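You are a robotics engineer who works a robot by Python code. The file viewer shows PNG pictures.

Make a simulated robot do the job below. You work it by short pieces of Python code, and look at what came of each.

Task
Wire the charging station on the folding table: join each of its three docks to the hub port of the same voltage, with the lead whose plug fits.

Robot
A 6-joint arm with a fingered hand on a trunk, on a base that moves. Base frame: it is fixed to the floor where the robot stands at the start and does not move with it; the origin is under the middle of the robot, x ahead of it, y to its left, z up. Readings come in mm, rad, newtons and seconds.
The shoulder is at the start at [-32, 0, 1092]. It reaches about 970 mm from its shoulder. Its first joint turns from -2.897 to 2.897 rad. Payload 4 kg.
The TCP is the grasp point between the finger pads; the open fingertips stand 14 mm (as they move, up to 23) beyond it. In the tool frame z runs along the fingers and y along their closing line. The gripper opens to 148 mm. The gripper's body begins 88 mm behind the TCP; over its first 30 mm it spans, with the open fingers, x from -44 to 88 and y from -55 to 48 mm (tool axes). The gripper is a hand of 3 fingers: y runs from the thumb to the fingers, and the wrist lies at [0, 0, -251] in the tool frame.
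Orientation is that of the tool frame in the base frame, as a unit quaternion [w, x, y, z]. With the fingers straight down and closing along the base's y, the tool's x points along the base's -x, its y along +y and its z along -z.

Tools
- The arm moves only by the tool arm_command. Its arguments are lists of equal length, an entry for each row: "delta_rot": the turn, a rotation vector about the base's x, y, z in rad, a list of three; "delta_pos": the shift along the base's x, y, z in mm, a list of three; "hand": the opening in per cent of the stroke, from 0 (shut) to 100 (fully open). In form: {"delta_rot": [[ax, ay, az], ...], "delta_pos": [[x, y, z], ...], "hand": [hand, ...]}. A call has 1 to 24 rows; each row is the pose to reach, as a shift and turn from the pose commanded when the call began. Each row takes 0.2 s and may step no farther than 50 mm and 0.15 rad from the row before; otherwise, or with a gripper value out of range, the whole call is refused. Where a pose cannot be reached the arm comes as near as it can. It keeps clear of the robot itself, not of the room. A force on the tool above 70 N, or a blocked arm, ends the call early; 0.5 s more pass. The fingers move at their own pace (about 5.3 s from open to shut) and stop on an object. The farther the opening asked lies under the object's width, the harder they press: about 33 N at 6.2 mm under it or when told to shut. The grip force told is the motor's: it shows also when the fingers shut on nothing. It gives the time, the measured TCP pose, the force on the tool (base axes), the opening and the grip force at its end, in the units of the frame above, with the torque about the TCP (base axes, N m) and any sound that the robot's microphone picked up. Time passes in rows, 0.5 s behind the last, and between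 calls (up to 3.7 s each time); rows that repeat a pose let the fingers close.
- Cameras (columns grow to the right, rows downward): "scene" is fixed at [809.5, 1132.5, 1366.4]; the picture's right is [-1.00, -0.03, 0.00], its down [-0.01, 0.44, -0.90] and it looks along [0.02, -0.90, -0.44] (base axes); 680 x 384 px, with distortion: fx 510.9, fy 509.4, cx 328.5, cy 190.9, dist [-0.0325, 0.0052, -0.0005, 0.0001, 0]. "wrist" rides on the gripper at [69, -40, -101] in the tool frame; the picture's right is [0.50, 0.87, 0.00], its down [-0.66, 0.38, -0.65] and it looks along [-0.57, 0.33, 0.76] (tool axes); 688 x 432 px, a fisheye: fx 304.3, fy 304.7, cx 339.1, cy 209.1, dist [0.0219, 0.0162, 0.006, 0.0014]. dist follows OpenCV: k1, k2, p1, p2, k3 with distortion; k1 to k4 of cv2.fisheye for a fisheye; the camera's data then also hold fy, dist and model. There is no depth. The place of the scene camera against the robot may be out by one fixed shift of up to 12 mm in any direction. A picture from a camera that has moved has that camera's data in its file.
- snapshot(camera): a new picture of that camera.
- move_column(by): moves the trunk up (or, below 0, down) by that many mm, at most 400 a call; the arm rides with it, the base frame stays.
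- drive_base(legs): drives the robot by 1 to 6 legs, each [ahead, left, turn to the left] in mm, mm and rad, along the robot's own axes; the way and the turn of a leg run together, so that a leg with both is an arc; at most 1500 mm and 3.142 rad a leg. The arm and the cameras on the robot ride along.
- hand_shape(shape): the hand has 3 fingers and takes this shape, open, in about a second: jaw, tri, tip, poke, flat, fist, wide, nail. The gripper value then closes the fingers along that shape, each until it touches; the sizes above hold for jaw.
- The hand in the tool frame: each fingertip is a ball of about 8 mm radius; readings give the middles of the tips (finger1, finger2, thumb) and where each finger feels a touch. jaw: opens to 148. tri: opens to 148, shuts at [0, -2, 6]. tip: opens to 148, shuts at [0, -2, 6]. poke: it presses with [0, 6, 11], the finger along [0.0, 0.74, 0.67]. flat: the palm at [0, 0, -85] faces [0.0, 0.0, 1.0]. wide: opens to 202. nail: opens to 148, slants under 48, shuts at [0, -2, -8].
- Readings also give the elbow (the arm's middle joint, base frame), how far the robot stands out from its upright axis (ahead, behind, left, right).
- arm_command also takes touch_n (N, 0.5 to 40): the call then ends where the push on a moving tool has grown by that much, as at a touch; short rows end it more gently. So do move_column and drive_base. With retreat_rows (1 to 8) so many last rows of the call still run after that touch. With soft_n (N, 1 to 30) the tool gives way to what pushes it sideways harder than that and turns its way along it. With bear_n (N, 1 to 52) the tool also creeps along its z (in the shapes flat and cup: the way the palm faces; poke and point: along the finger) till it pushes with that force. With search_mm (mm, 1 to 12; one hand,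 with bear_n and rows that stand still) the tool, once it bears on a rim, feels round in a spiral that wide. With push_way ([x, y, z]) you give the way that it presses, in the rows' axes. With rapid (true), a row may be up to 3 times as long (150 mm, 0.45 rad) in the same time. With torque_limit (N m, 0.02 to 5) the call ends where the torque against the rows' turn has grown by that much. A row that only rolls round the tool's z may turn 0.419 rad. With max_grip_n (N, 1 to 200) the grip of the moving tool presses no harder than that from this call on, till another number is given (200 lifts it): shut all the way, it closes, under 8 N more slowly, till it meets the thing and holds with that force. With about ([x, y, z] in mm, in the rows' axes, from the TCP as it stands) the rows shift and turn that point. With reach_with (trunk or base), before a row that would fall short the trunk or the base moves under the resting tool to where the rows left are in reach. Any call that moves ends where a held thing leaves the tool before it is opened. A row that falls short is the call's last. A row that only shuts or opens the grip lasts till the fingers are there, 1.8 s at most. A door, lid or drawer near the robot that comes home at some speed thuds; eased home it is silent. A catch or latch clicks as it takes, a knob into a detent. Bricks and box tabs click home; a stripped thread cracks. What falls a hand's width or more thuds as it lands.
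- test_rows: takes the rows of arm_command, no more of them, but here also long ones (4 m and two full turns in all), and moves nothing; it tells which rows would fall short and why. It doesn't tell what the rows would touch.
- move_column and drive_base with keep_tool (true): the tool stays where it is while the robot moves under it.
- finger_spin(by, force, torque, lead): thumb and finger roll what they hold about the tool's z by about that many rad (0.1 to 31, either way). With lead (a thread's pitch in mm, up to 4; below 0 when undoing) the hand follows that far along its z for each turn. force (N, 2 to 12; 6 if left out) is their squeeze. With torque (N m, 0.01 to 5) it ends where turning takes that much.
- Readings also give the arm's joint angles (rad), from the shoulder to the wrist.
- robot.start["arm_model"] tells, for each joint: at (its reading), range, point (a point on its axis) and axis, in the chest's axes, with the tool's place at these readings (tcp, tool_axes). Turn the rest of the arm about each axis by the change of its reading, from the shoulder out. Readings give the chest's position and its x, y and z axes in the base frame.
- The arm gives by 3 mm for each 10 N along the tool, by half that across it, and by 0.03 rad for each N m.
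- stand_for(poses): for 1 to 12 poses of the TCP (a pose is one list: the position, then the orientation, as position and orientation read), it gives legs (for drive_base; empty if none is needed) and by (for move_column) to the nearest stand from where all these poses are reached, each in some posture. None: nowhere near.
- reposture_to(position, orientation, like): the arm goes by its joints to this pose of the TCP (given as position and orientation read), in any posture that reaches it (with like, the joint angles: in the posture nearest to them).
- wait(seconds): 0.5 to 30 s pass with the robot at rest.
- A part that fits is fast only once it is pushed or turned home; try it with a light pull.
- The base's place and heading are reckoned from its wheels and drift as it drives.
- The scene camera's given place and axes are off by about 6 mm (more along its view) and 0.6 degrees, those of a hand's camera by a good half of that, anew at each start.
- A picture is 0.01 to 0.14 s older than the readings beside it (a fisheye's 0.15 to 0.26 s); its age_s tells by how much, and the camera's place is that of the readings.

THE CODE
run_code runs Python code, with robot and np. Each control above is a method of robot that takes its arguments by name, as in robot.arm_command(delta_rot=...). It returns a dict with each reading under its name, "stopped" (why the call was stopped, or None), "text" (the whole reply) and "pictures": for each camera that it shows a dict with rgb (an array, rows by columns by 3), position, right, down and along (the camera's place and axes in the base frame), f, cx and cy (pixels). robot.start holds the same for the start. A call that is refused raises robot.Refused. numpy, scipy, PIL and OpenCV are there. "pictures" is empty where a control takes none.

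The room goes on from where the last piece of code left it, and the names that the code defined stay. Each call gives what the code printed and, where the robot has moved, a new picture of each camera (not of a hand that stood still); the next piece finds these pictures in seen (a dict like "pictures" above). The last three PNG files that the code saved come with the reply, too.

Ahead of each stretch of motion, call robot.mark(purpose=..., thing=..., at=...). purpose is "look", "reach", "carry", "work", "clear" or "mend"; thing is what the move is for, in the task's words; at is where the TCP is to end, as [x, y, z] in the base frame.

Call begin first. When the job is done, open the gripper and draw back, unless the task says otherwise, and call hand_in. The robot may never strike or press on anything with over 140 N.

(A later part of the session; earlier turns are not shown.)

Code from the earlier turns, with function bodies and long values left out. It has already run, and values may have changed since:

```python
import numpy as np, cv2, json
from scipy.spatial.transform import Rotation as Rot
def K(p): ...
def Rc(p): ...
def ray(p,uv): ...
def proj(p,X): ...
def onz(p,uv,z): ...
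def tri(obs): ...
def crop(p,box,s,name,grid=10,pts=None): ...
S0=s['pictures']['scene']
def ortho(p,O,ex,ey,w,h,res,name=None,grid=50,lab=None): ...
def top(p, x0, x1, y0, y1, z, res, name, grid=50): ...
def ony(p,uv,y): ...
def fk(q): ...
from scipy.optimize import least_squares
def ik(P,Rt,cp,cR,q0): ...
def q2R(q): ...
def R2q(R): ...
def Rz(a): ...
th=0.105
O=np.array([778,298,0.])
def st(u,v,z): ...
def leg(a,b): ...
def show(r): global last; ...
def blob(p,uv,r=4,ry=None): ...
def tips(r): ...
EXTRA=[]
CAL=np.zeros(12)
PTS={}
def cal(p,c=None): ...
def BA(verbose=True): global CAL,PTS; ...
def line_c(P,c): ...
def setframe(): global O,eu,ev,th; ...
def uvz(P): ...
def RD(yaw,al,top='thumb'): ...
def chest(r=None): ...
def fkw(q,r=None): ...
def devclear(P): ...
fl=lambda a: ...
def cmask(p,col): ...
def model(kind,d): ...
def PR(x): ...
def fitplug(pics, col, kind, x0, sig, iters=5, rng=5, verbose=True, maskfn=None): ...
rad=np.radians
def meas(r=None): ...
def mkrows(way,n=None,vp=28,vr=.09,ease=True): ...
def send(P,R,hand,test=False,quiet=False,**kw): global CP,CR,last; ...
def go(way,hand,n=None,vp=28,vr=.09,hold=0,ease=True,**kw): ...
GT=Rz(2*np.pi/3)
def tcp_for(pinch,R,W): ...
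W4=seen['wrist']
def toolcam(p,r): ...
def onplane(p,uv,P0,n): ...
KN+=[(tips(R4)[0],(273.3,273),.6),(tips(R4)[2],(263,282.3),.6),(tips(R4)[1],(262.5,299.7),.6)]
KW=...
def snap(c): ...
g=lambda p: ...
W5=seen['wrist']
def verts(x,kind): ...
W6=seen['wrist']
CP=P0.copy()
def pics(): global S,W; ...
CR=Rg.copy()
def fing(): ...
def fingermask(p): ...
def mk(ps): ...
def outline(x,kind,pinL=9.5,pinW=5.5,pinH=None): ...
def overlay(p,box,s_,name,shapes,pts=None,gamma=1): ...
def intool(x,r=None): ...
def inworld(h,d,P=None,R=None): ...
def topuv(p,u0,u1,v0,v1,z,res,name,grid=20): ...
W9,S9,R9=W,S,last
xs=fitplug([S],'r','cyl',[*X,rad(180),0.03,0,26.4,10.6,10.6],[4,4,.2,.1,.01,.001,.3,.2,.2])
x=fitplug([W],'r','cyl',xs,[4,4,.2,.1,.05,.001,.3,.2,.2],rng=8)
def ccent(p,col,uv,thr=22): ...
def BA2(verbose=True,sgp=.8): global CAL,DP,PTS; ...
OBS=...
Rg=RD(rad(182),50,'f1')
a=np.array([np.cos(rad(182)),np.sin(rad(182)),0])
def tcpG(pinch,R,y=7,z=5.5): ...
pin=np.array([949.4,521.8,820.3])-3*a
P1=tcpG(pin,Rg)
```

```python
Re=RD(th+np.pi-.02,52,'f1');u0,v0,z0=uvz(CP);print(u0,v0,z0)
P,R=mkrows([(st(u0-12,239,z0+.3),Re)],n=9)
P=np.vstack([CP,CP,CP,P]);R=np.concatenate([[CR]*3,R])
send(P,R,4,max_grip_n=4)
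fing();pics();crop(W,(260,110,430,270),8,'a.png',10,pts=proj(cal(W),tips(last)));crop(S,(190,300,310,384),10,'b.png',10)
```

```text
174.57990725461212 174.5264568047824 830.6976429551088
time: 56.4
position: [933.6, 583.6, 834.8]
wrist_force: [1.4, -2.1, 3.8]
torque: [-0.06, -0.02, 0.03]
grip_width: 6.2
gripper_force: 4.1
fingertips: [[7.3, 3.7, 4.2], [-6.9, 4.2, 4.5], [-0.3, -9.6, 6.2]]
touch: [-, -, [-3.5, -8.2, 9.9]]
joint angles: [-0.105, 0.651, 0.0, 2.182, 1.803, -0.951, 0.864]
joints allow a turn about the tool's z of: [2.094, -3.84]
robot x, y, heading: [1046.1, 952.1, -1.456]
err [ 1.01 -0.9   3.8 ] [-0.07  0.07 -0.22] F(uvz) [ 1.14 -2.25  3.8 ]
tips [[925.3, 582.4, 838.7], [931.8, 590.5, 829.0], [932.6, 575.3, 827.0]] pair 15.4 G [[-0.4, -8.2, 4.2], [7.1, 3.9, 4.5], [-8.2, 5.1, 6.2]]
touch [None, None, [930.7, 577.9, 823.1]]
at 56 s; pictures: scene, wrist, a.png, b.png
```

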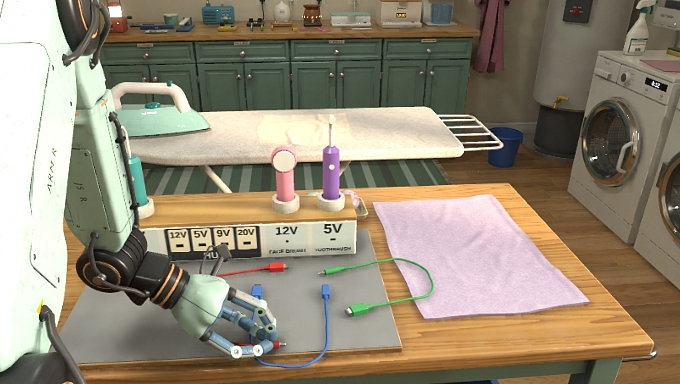

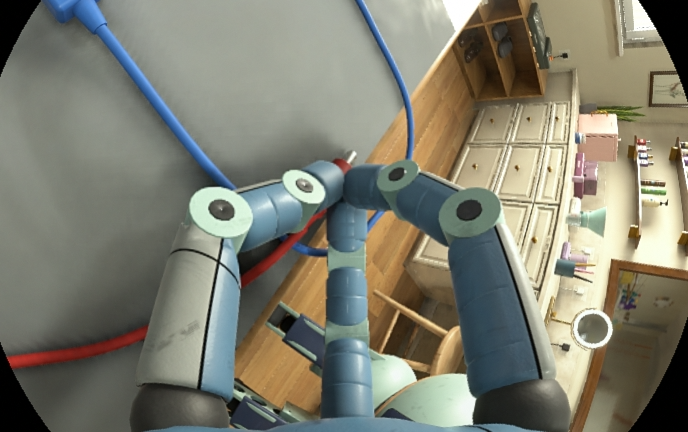

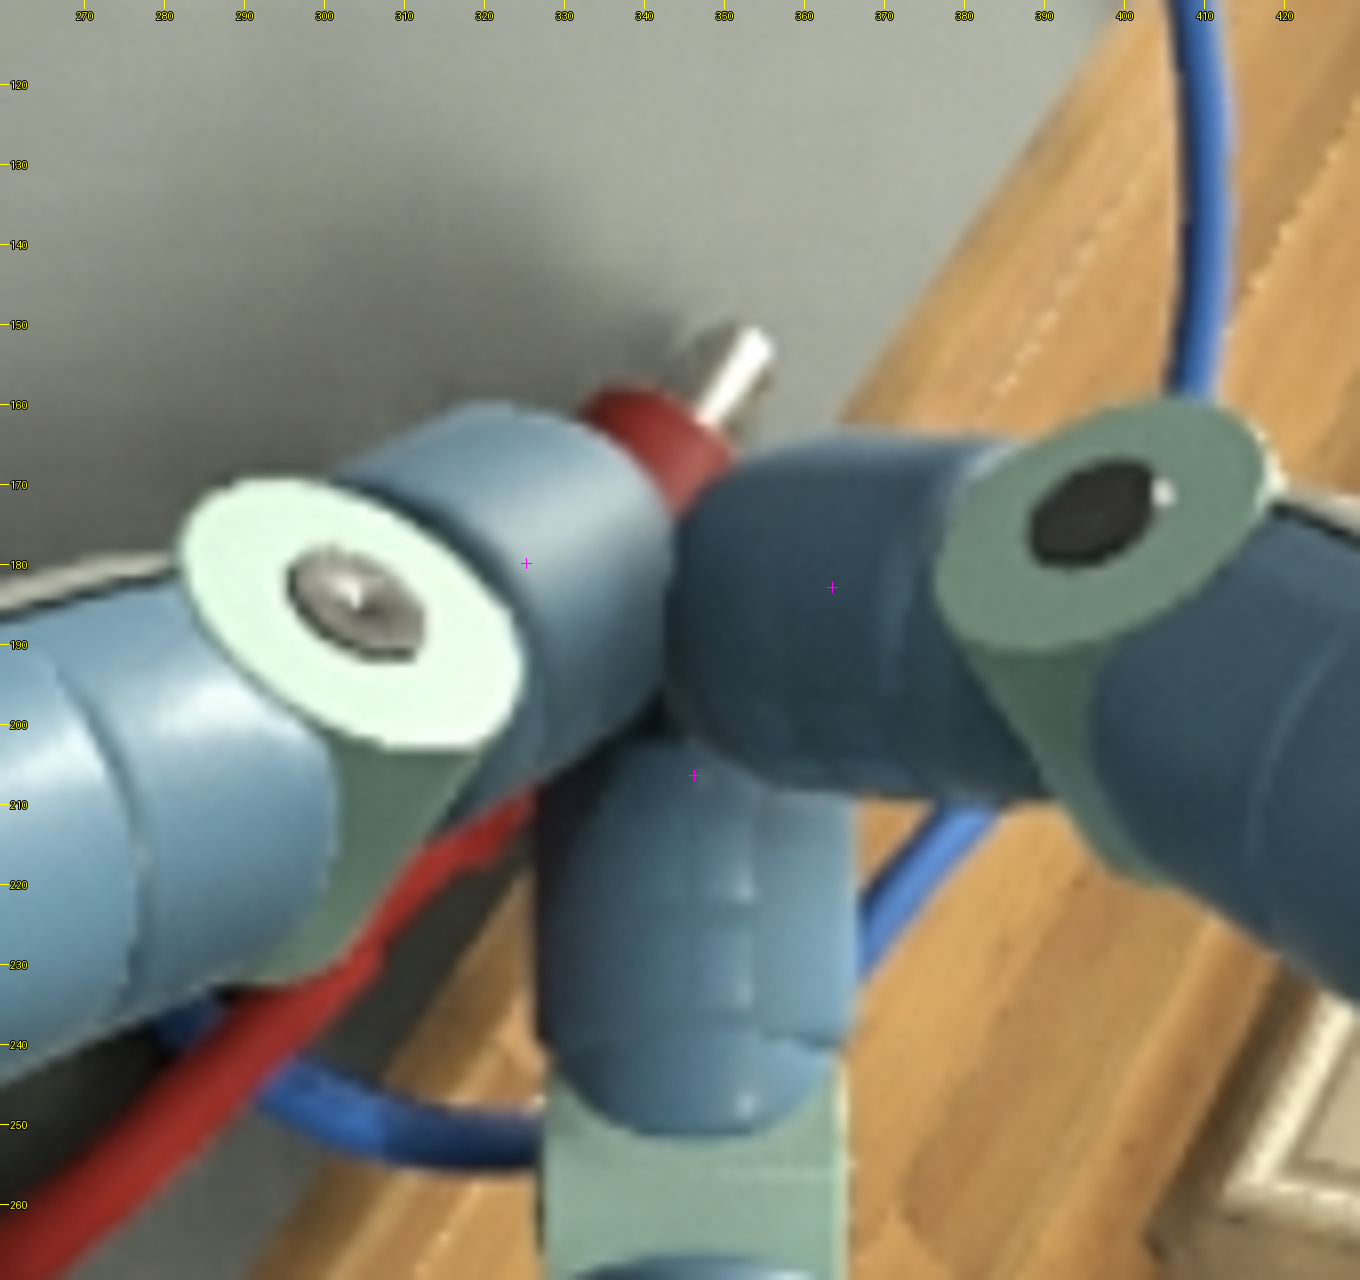

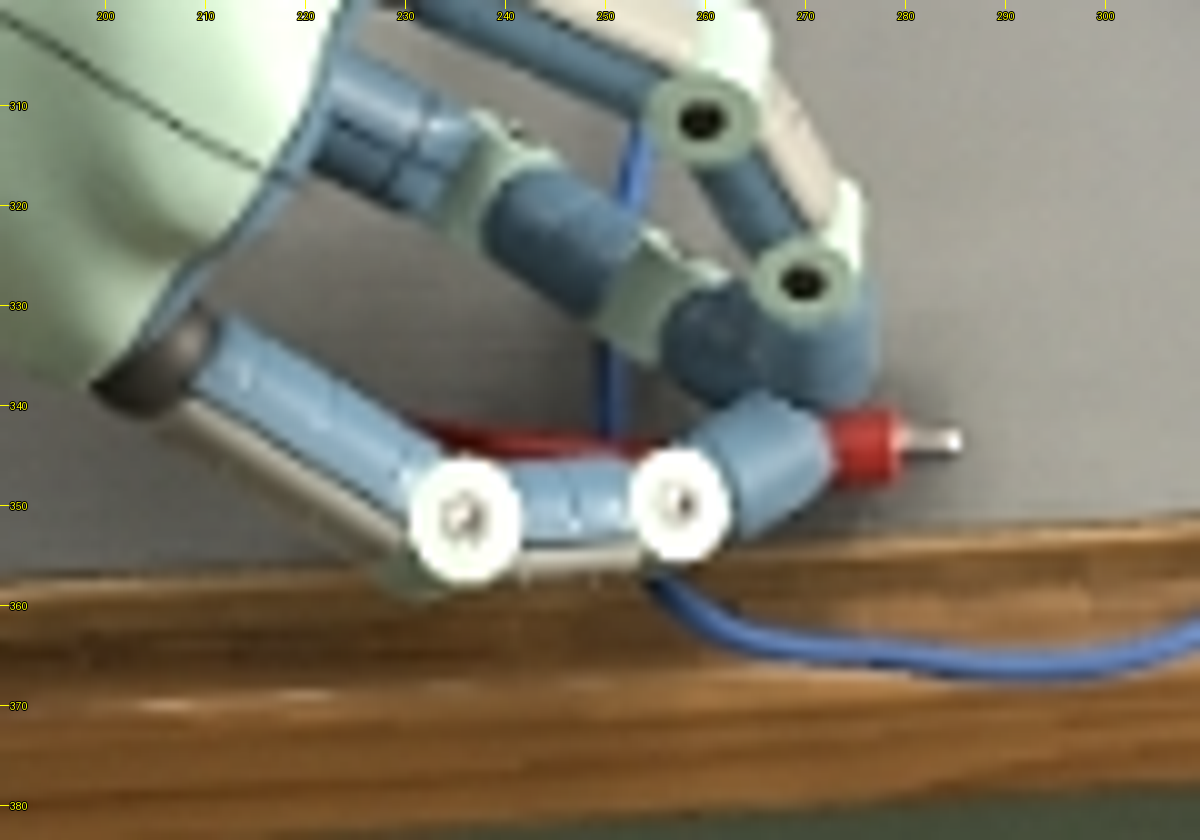

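```python
print('edge',[uvz(onz(cal(W),uv,813.3)) for uv in((364,161),(399,115),(326,216),(291,266))],uvz(onz(cal(S),(290,352.5),813.3)),uvz(onz(cal(S),(290,354),813.3)))
X,e=tri([(cal(W),(350.5,154)),(cal(S),(285.3,343.8))]);print(uvz(X),e)
X,e=tri([(cal(W),(340.5,168.5)),(cal(S),(279.3,344))]);print(uvz(X),e)
def RDr(yaw,al,ro):
    a=np.array([np.cos(yaw),np.sin(yaw),0]);return Rot.from_rotvec(a*rad(ro)).as_matrix()@RD(yaw,al,'f1')
Rr=RDr(th+np.pi,62,24)
Po=tcpG(st(163,241.5,817.5),Rr,10.5,6);Pc=tcpG(st(162,246,817),Rr,6.8,5.5);print(uvz(Po),uvz(Pc),uvz(CP))
print(ik(Po,Rr,*chest(),last['joint angles']))
def knuck(P,R,r):
    out=[]
    for ang in(30,150,270):
        d=np.array([np.cos(rad(ang)),np.sin(rad(ang)),0])
        out.append([P+R@(d*rr+[0,0,zz]) for rr,zz in((r,6),(r+9.5,-14),(50+(r-20)*.45,-41),(33,-90))])
    return np.array(out)
print(np.array([[uvz(p) for p in f] for f in knuck(Po,Rr,21)]))
```

```text
edge [array([128.4 , 250.81, 813.3 ]), array([ 86.09, 252.56, 813.3 ]), array([165.42, 250.92, 813.3 ]), array([194.25, 250.69, 813.3 ])] [128.66 251.8  813.3 ] [128.71 254.9  813.3 ]
[135.93 238.26 817.87] [0.7, 0.7]
[145.25 238.39 818.07] [1.0, 1.0]
[163.37 246.42 828.54] [163.66 249.49 824.84] [162.58 239.   831.  ]
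(array([-0.19,  0.78, -0.  ,  2.3 ,  1.5 , -1.16,  1.61]), np.float64(4.448488262785161e-13))
[[[148.21 252.81 842.91]
  [161.41 260.04 859.15]
  [175.88 272.36 886.82]
  [227.34 275.45 893.76]]

 [[163.   258.11 810.1 ]
  [182.89 267.74 811.5 ]
  [211.41 285.1  808.01]
  [250.58 283.78 842.21]]

 [[163.   224.89 824.9 ]
  [182.89 219.48 832.99]
  [211.41 205.27 843.55]
  [250.58 231.57 865.46]]]
at 56 s; pictures: none, as the robot has not moved
```

```python
Po=tcpG(st(163,244.3,818),Rr,11,6)
go([(CP+[0,0,5],CR),(Po+[0,0,2],Rr),(Po,Rr)],28,n=9)
def fing():
    T=tips(last);print('tips uvz',[uvz(t).round(1).tolist() for t in T],'pair',np.linalg.norm(T[1]-T[2]).round(1),'G',(np.array(last['fingertips'])@GT).round(1).tolist())
    if last.get('touch'): P,R=meas();print('touch',[None if t is None else uvz(P+R@t).round(1).tolist() for t in last['touch']])
fing();pics();crop(W,(260,110,430,270),8,'a.png',10,pts=proj(cal(W),tips(last)));crop(S,(190,300,310,384),10,'b.png',10)
```

```text
time: 58.6
position: [933.6, 594.7, 831.0]
wrist_force: [1.2, 0.2, 2.2]
torque: [0.03, -0.02, 0.02]
grip_width: 28.4
gripper_force: 0.0
fingertips: [[19.2, 10.9, 5.7], [-16.3, 11.7, 4.7], [-0.1, -21.7, 5.9]]
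joint angles: [-0.19, 0.771, 0.0, 2.306, 1.506, -1.159, 1.613]
joints allow a turn about the tool's z of: [1.396, -4.538]
robot x, y, heading: [1046.1, 952.1, -1.456]
err [ 1.69 -0.19  1.55] [ 0.05 -0.16  0.  ] F(uvz) [1.22 0.06 2.2 ]
tips uvz [[149.3, 255.7, 846.4], [164.6, 261.9, 814.9], [164.7, 226.8, 827.3]] pair 37.1 G [[-0.2, -22.1, 5.7], [18.3, 8.3, 4.7], [-18.7, 10.9, 5.9]]
at 59 s; pictures: scene, wrist, a.png, b.png
```

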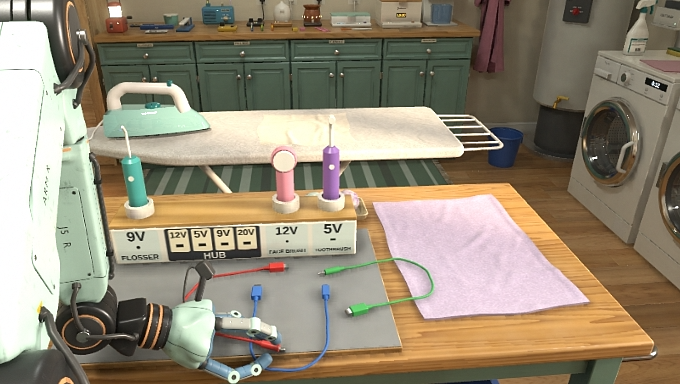

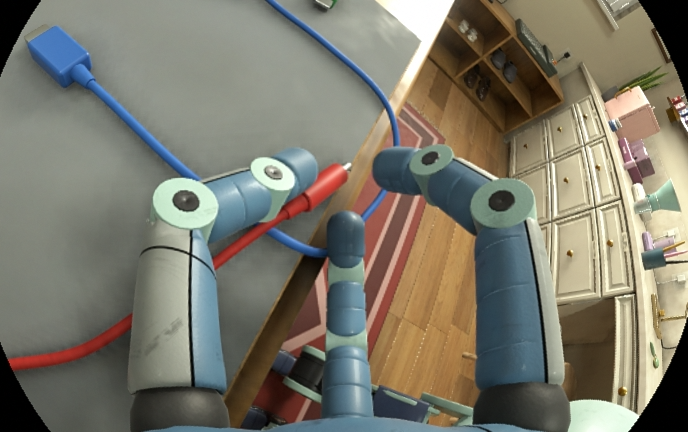

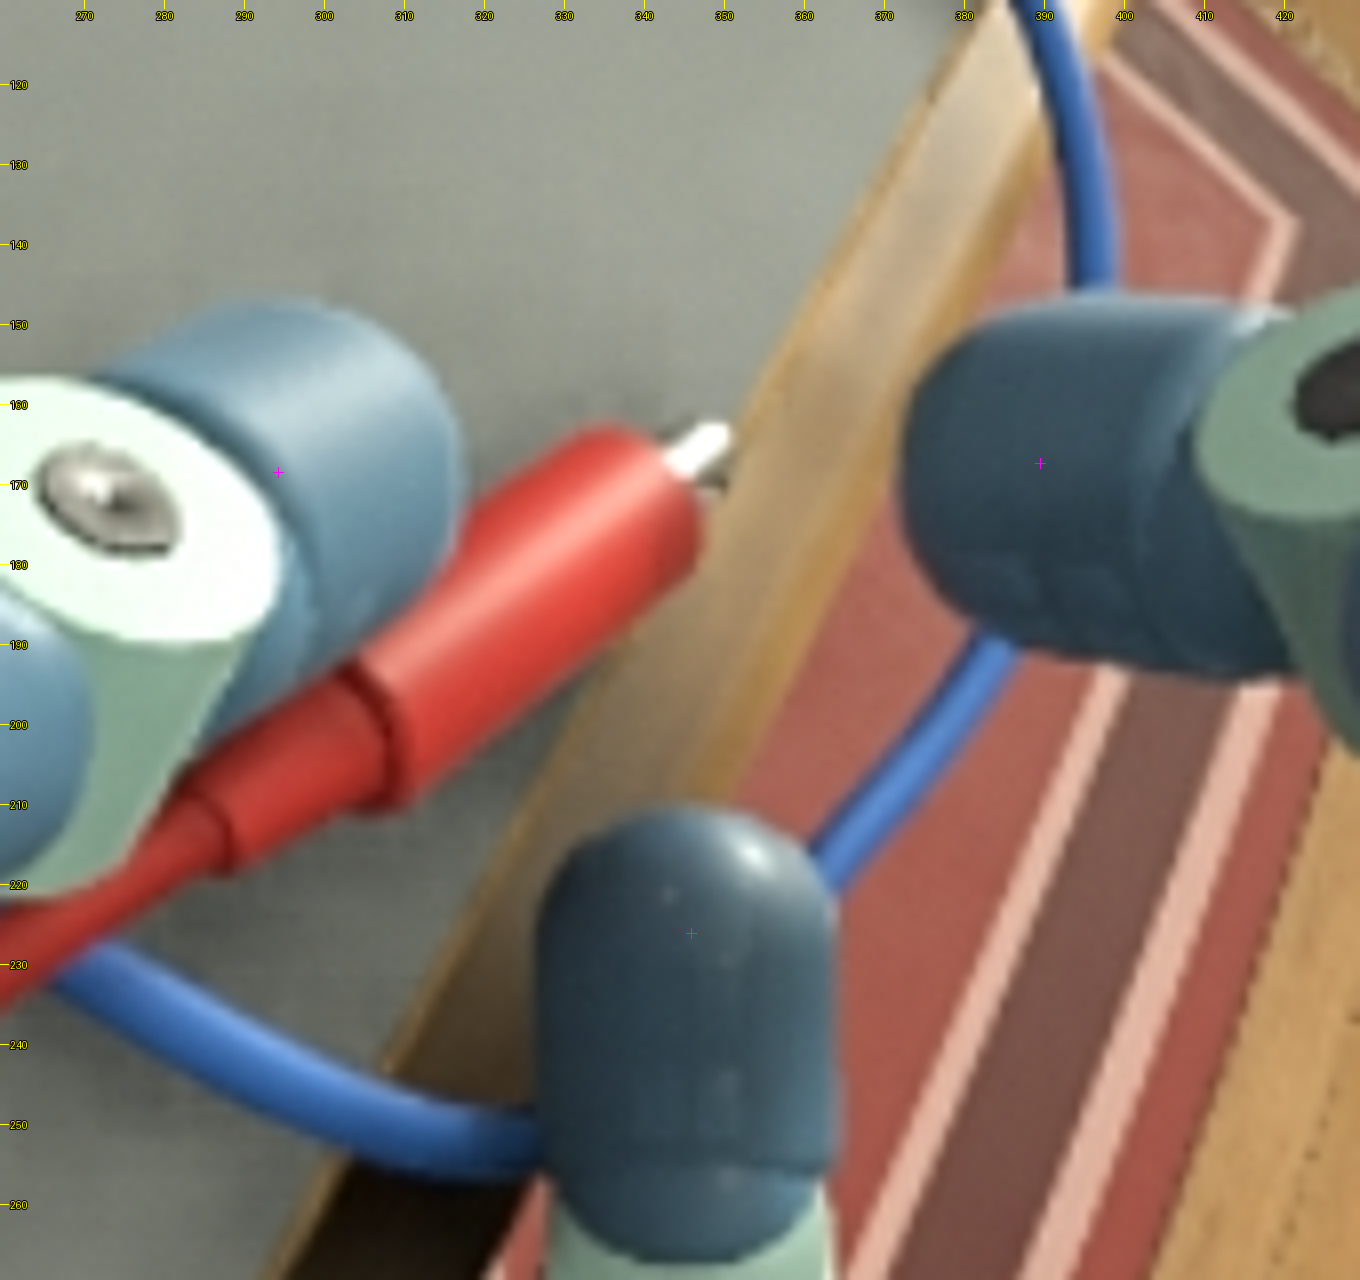

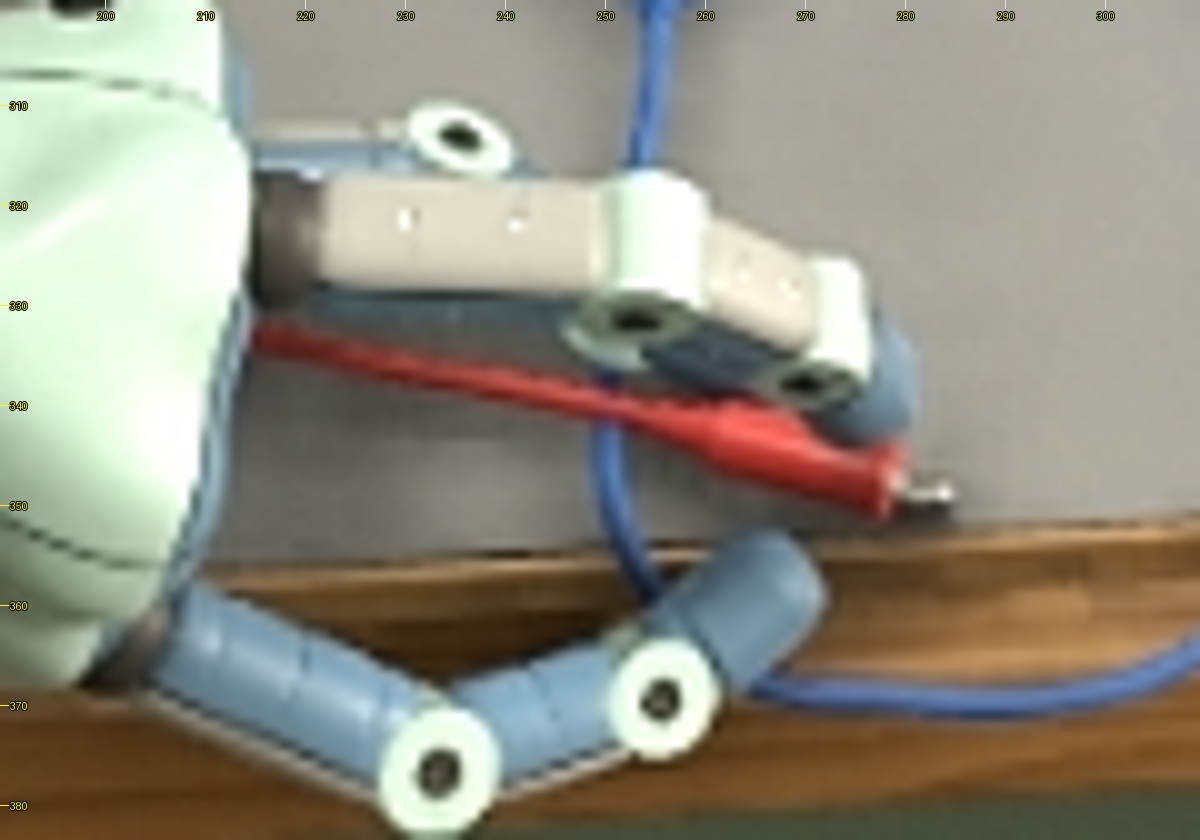

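```python
X,e=tri([(cal(W),(321,185)),(cal(S),(270,345))]);print(uvz(X),e)
x=fitplug([W,S],'r','cyl',[*X,th+np.pi-.3,0.05,0,26.4,10.6,10.6],[4,4,4,.2,.2,.001,.3,.2,.2],rng=6,maskfn=mk([W,S]));print(uvz(x[:3]),np.degrees(x[3]-th))
overlay(W,(270,130,390,250),9,'a.png',outline(x,'cyl',8.5),gamma=.7);overlay(S,(235,320,305,375),12,'b.png',outline(x,'cyl',8.5),gamma=.7)
print('edge',[uvz(onz(cal(W),uv,813.3)) for uv in((365,139),(330,200),(299,254))])
print('blue',[uvz(tri([(cal(W),a),(cal(S),b)])[0]) for a,b in [((268,230),(250,340)),((324,252),(255,358))]])
```

```text
[158.31 241.   820.08] [0.1, 0.1]
r cyl [928.95 586.21 820.78] ypr [169.19   8.92   0.  ] dims [26.4  10.41 10.6 ] n [47, 18] rms 0.42 sd [0.32 0.08 0.31] [0.31 1.32 0.06]
[159.17 241.13 820.78] 162.41096857720655
edge [array([112.16, 249.93, 813.3 ]), array([157.51, 249.68, 813.3 ]), array([187.88, 249.36, 813.3 ])]
blue [array([189.4 , 231.55, 822.78]), array([180.35, 258.78, 812.98])]
at 59 s; pictures: a.png, b.png
```

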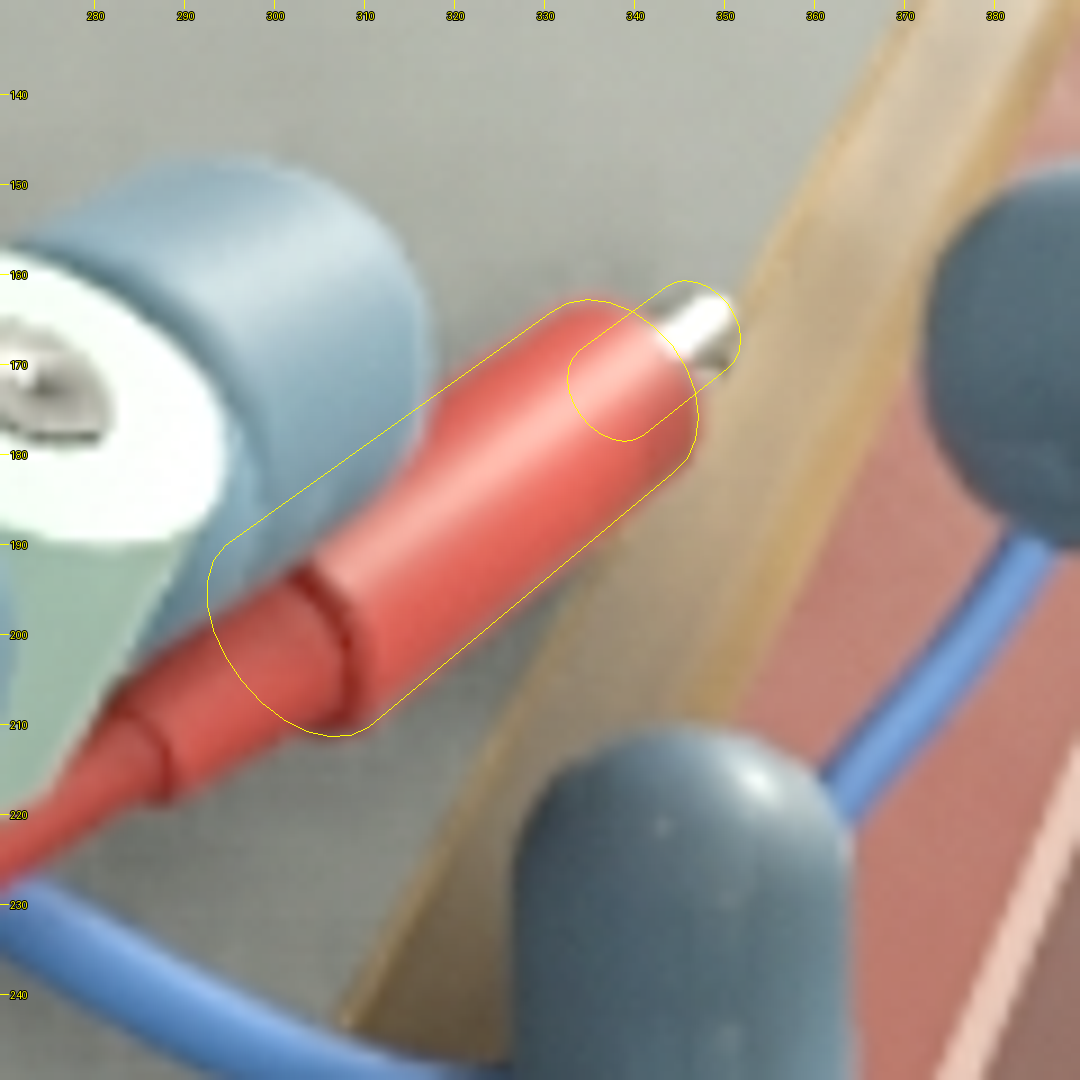

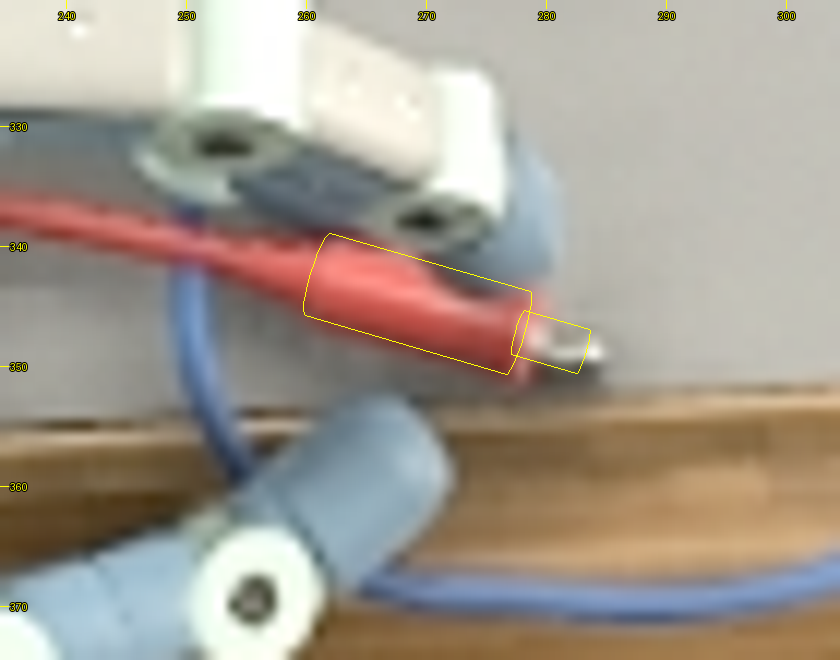

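```python
Rr=RDr(th+np.pi-rad(8),62,20)
Pa=tcpG(st(163.5,243,816.7),Rr,9.7,6);Pb=tcpG(st(163.5,245,816),Rr,8.6,6);Pc=tcpG(st(163.5,247.3,816.2),Rr,7,5.5)
P,R=mkrows([(Pa,Rr)],n=3)
P=np.vstack([P,(Pa+Pb)/2,Pb,(Pb+Pc)/2,Pc,Pc,Pc,Pc,Pc]);R=np.concatenate([R,[Rr]*8])
send(P,R,[28,28,23,23,19,19,2,2,2,2,2],max_grip_n=5)
fing();pics();crop(W,(260,110,430,270),8,'a.png',10,pts=proj(cal(W),tips(last)));crop(S,(190,300,310,384),10,'b.png',10)
```

```text
time: 61.3
position: [935.2, 595.3, 824.8]
wrist_force: [-0.9, 1.8, 2.3]
mean force: [-0.02, 0.05, 2.51]
torque: [0.01, 0.03, 0.01]
grip_width: 14.5
gripper_force: 4.6
fingertips: [[6.3, 3.2, 5.7], [-10.2, 8.6, 3.6], [-0.1, -16.3, 5.3]]
touch: [[2.0, 0.8, 8.9], [-7.4, 1.4, 5.6], -]
joint angles: [-0.185, 0.785, 0.0, 2.192, 1.714, -1.14, 1.433]
joints allow a turn about the tool's z of: [1.571, -4.363]
robot x, y, heading: [1046.1, 952.1, -1.456]
err [ 1.04 -0.52  0.37] [ 0.04 -0.21 -0.17] F(uvz) [-0.68  1.89  2.3 ]
tips uvz [[158.3, 251.5, 828.2], [166.8, 259.3, 815.2], [163.3, 233.1, 820.4]] pair 26.9 G [[-0.4, -7.1, 5.7], [12.5, 4.5, 3.6], [-14.1, 8.2, 5.3]]
touch [[157.5, 249.6, 822.7], [164.5, 251.7, 815.9], None]
at 61 s; pictures: scene, wrist, a.png, b.png
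```

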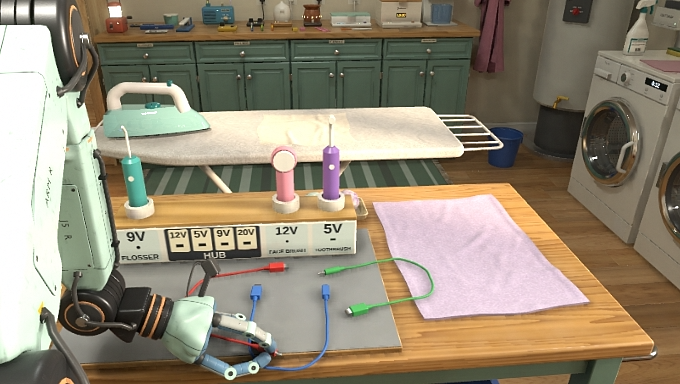

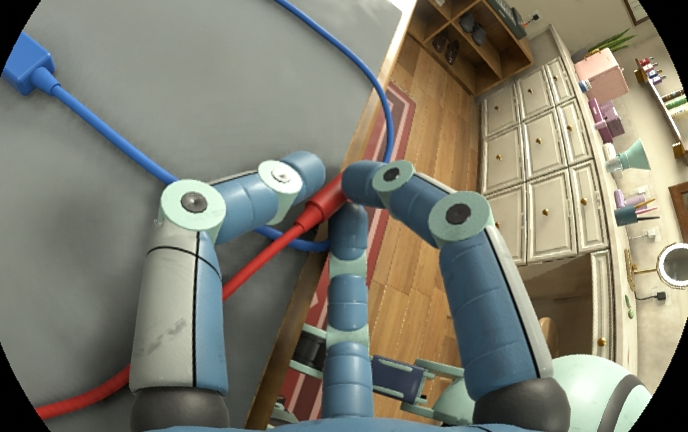

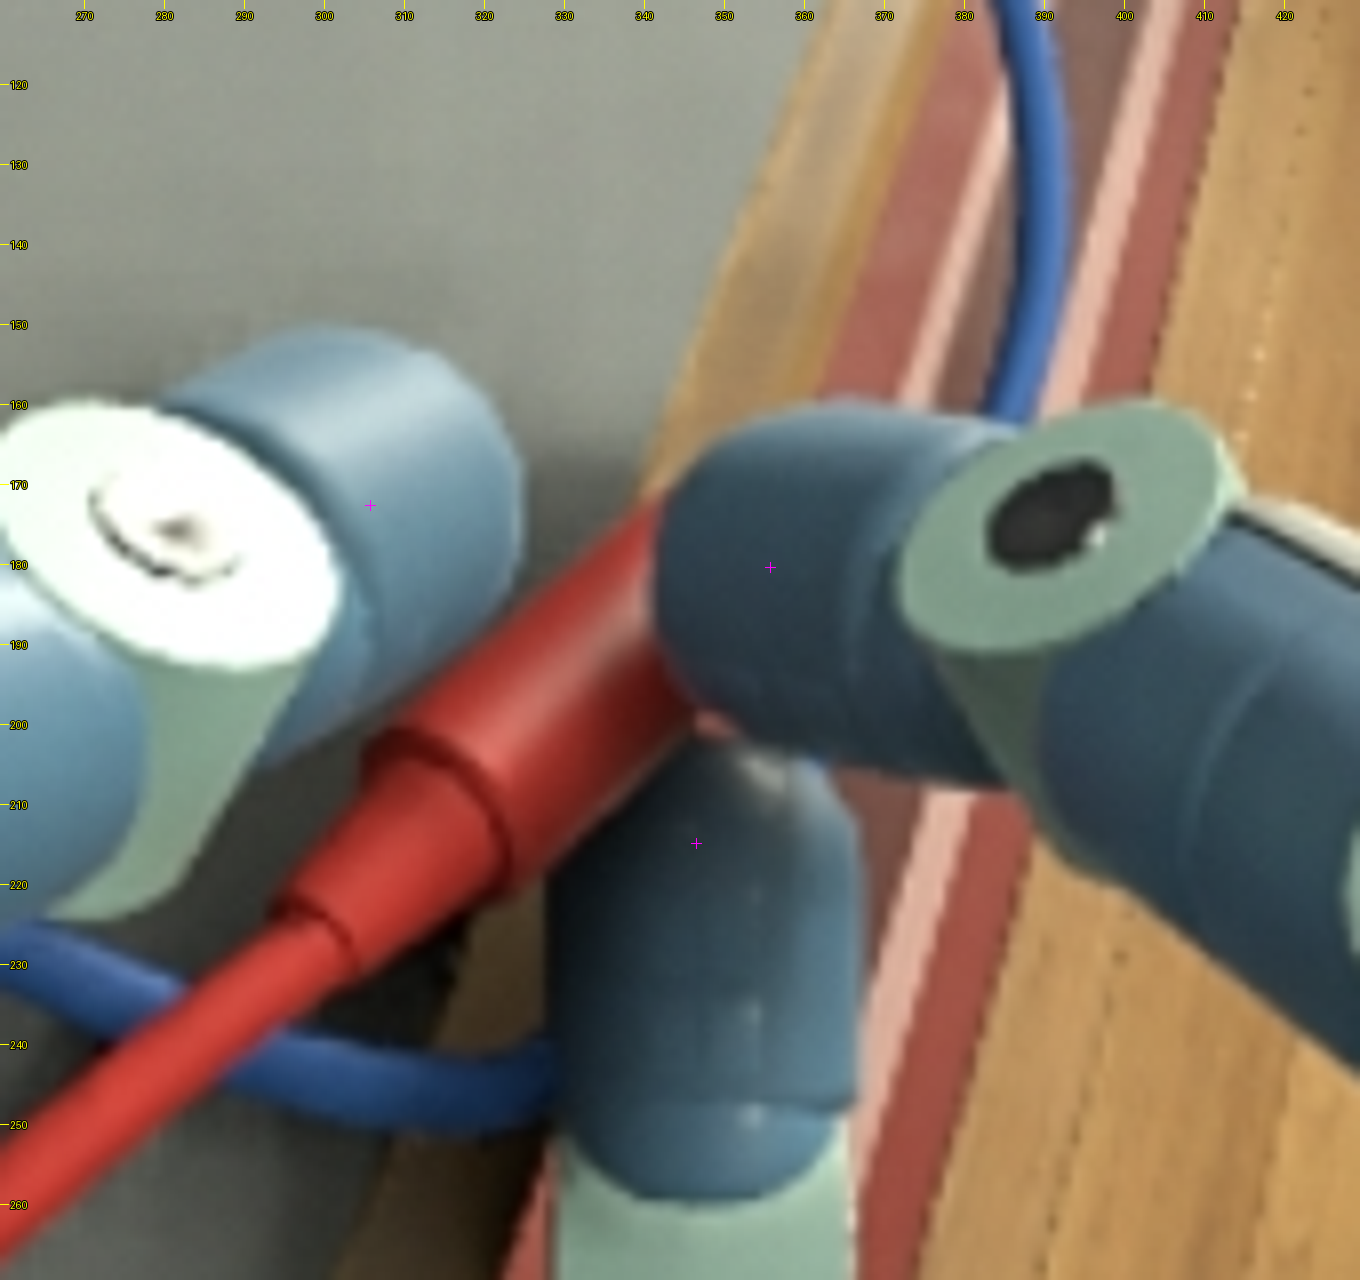

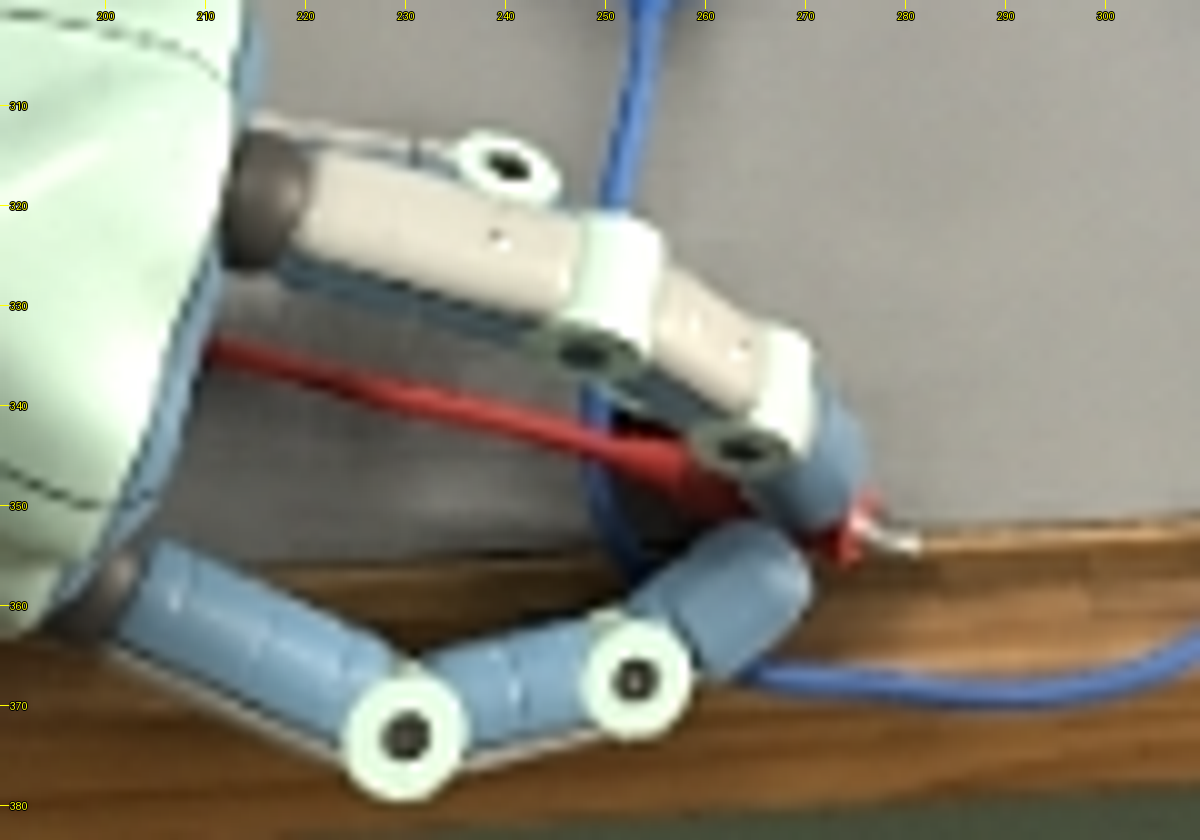

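```python
Pd=tcpG(st(128,246,817.5),Rr,7,5.5)
go([(Pd,Rr)],2,n=8)
fing();pics();crop(W,(260,110,430,270),8,'a.png',10,pts=proj(cal(W),tips(last)));crop(S,(210,300,330,384),10,'b.png',10)
```

```text
time: 63.4
position: [898.8, 589.9, 826.8]
wrist_force: [0.5, -0.7, 1.5]
torque: [0.0, 0.0, 0.01]
grip_width: 10.2
gripper_force: 3.3
fingertips: [[1.1, -0.3, 3.9], [-8.1, 6.1, 3.2], [0.2, -14.4, 5.4]]
touch: [-, [-7.6, -0.7, 5.3], -]
joint angles: [-0.093, 0.778, 0.0, 2.204, 1.621, -1.122, 1.438]
joints allow a turn about the tool's z of: [1.571, -4.363]
robot x, y, heading: [1046.1, 952.1, -1.456]
err [-0.26 -0.44  1.07] [ 0.02 -0.38 -0.03] F(uvz) [ 0.41 -0.75  1.5 ]
tips uvz [[125.7, 247.7, 826.0], [129.7, 255.5, 818.9], [126.2, 233.9, 822.9]] pair 22.2 G [[-0.8, -0.8, 3.9], [9.3, 4.0, 3.2], [-12.6, 7.0, 5.4]]
touch [None, [128.3, 248.6, 817.6], None]
at 64 s; pictures: scene, wrist, a.png, b.png
```

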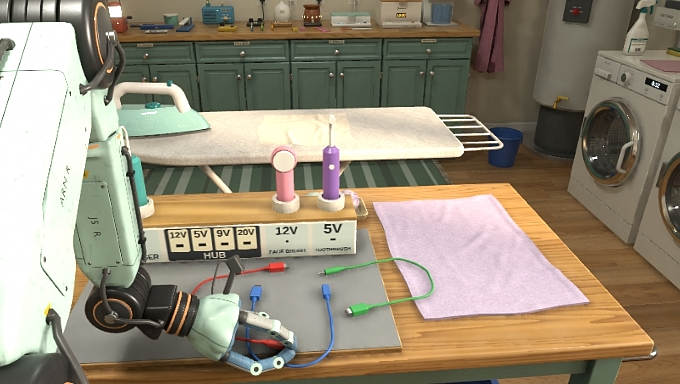

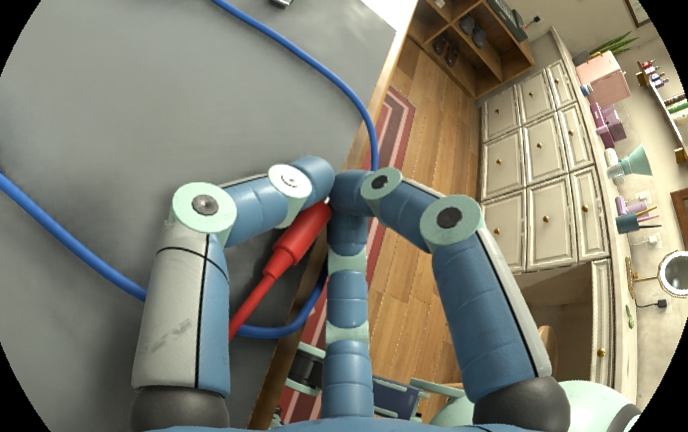

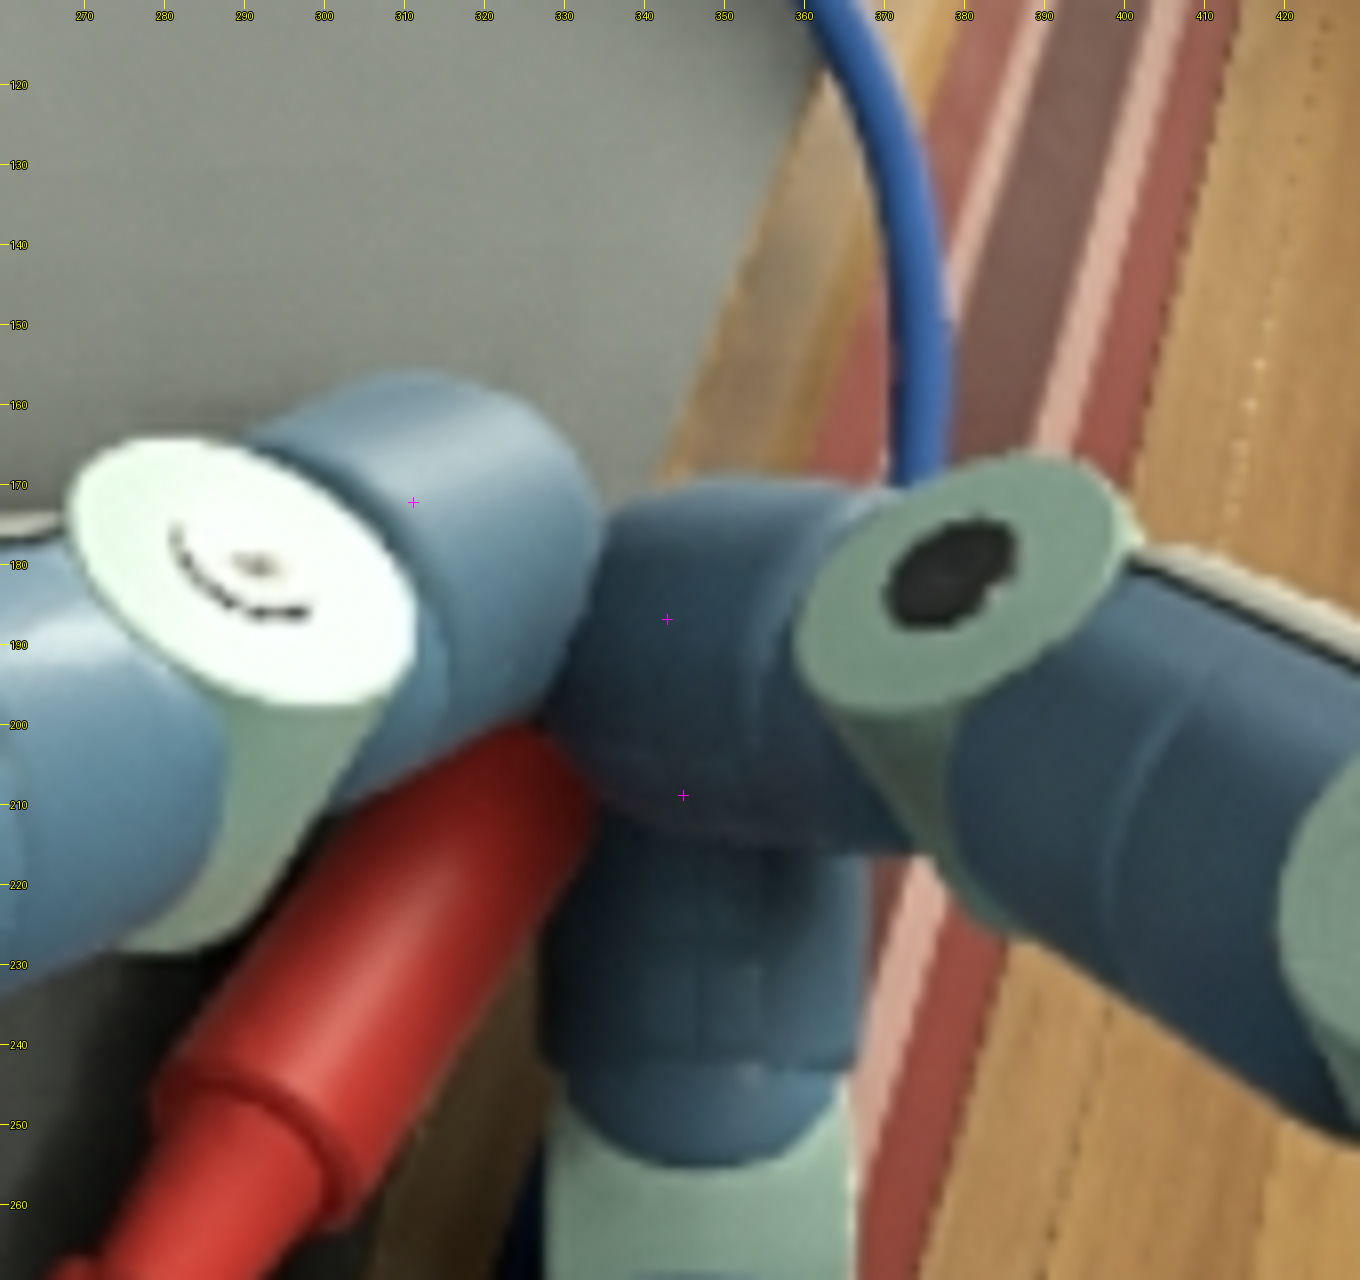

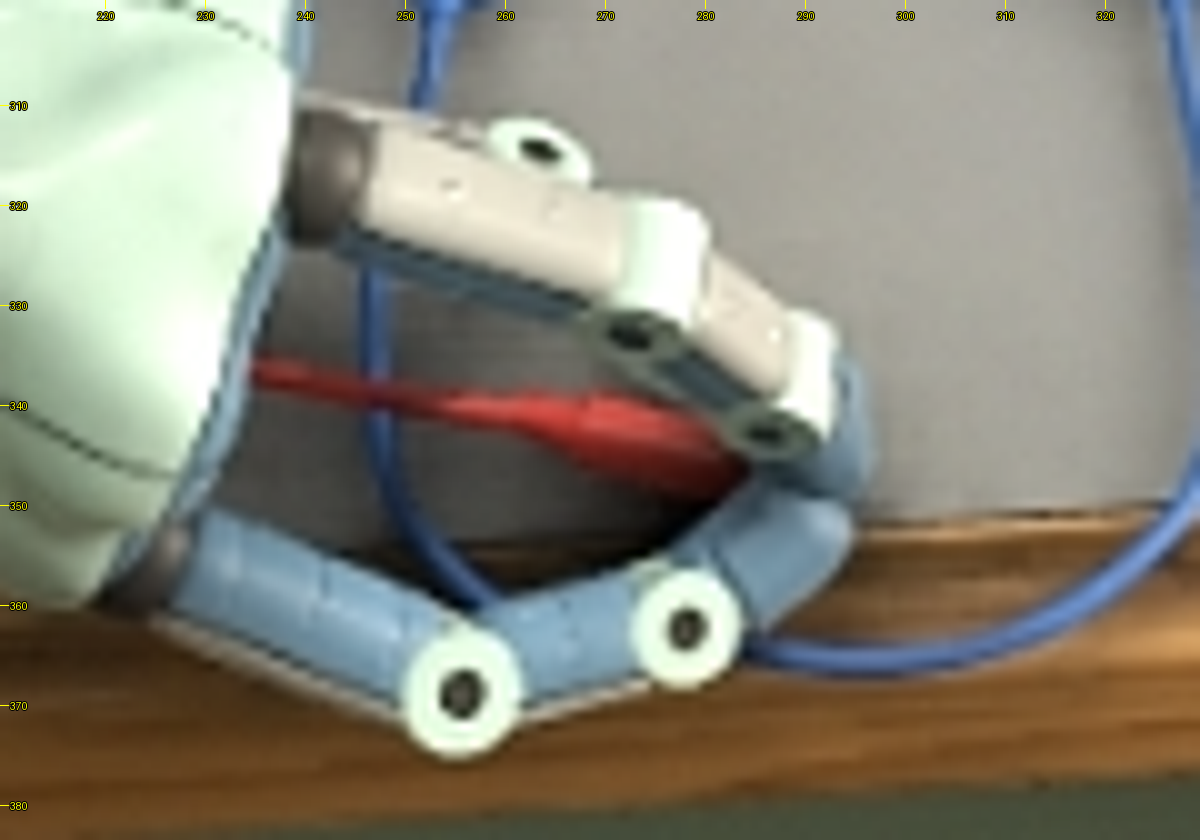

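```python
print([uvz(onz(cal(S),uv,811)).round() for uv in((246,345),(250,354),(258,360),(285,364),(300,366),(320,358))])
def tcpF(pt,R,g): return np.array(pt)-R@GT@np.array(g)   # put pinch-frame point g at pt
Rr=RDr(th+np.pi-rad(2),47,31)
f2=lambda r:[.866*r,.5*r,6]
Po=tcpF(st(152,259.8,810.3),Rr,f2(21));print(np.array([[uvz(p) for p in f] for f in knuck(Po,Rr,21)]),ik(Po,Rr,*chest(),last['joint angles']))
go([(CP+[0,0,2],CR),(Po+[0,0,7],Rr),(Po,Rr)],26,n=10)
fing();pics();crop(W,(260,110,430,270),8,'a.png',10,pts=proj(cal(W),tips(last)));crop(S,(210,300,330,384),10,'b.png',10)
```

```text
[array([195., 228., 811.]), array([188., 248., 811.]), array([176., 261., 811.]), array([136., 272., 811.]), array([115., 278., 811.]), array([ 85., 264., 811.])]
[[[130.4  256.83 839.41]
  [138.91 267.14 857.06]
  [145.64 283.92 885.35]
  [193.72 292.88 903.06]]

 [[152.   259.8  810.3 ]
  [170.28 271.46 814.78]
  [197.53 291.05 815.41]
  [227.67 297.55 857.31]]

 [[150.91 228.64 829.03]
  [168.7  226.2  841.98]
  [194.92 216.2  860.41]
  [225.96 248.59 886.74]]] (array([-0.05,  0.65,  0.  ,  2.47,  1.13, -1.01,  1.89]), np.float64(3.591817739230661e-13))
time: 66.2
position: [919.0, 593.2, 830.9]
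wrist_force: [-0.3, 0.2, 2.0]
torque: [0.02, -0.02, 0.02]
grip_width: 25.5
gripper_force: 0.1
fingertips: [[18.1, 10.0, 5.6], [-17.2, 9.9, 5.8], [0.4, -20.9, 6.4]]
joint angles: [-0.054, 0.644, 0.0, 2.47, 1.133, -1.005, 1.878]
joints allow a turn about the tool's z of: [1.047, -4.887]
robot x, y, heading: [1046.1, 952.1, -1.456]
err [ 1.34 -0.99  1.14] [-0.05  0.04 -0.16] F(uvz) [-0.27  0.23  2.  ]
tips uvz [[132.1, 255.4, 840.8], [153.0, 258.1, 812.4], [151.5, 227.4, 830.3]] pair 35.5 G [[-0.4, -20.7, 5.6], [17.2, 9.9, 5.8], [-18.3, 10.1, 6.4]]
at 66 s; pictures: scene, wrist, a.png, b.png
```

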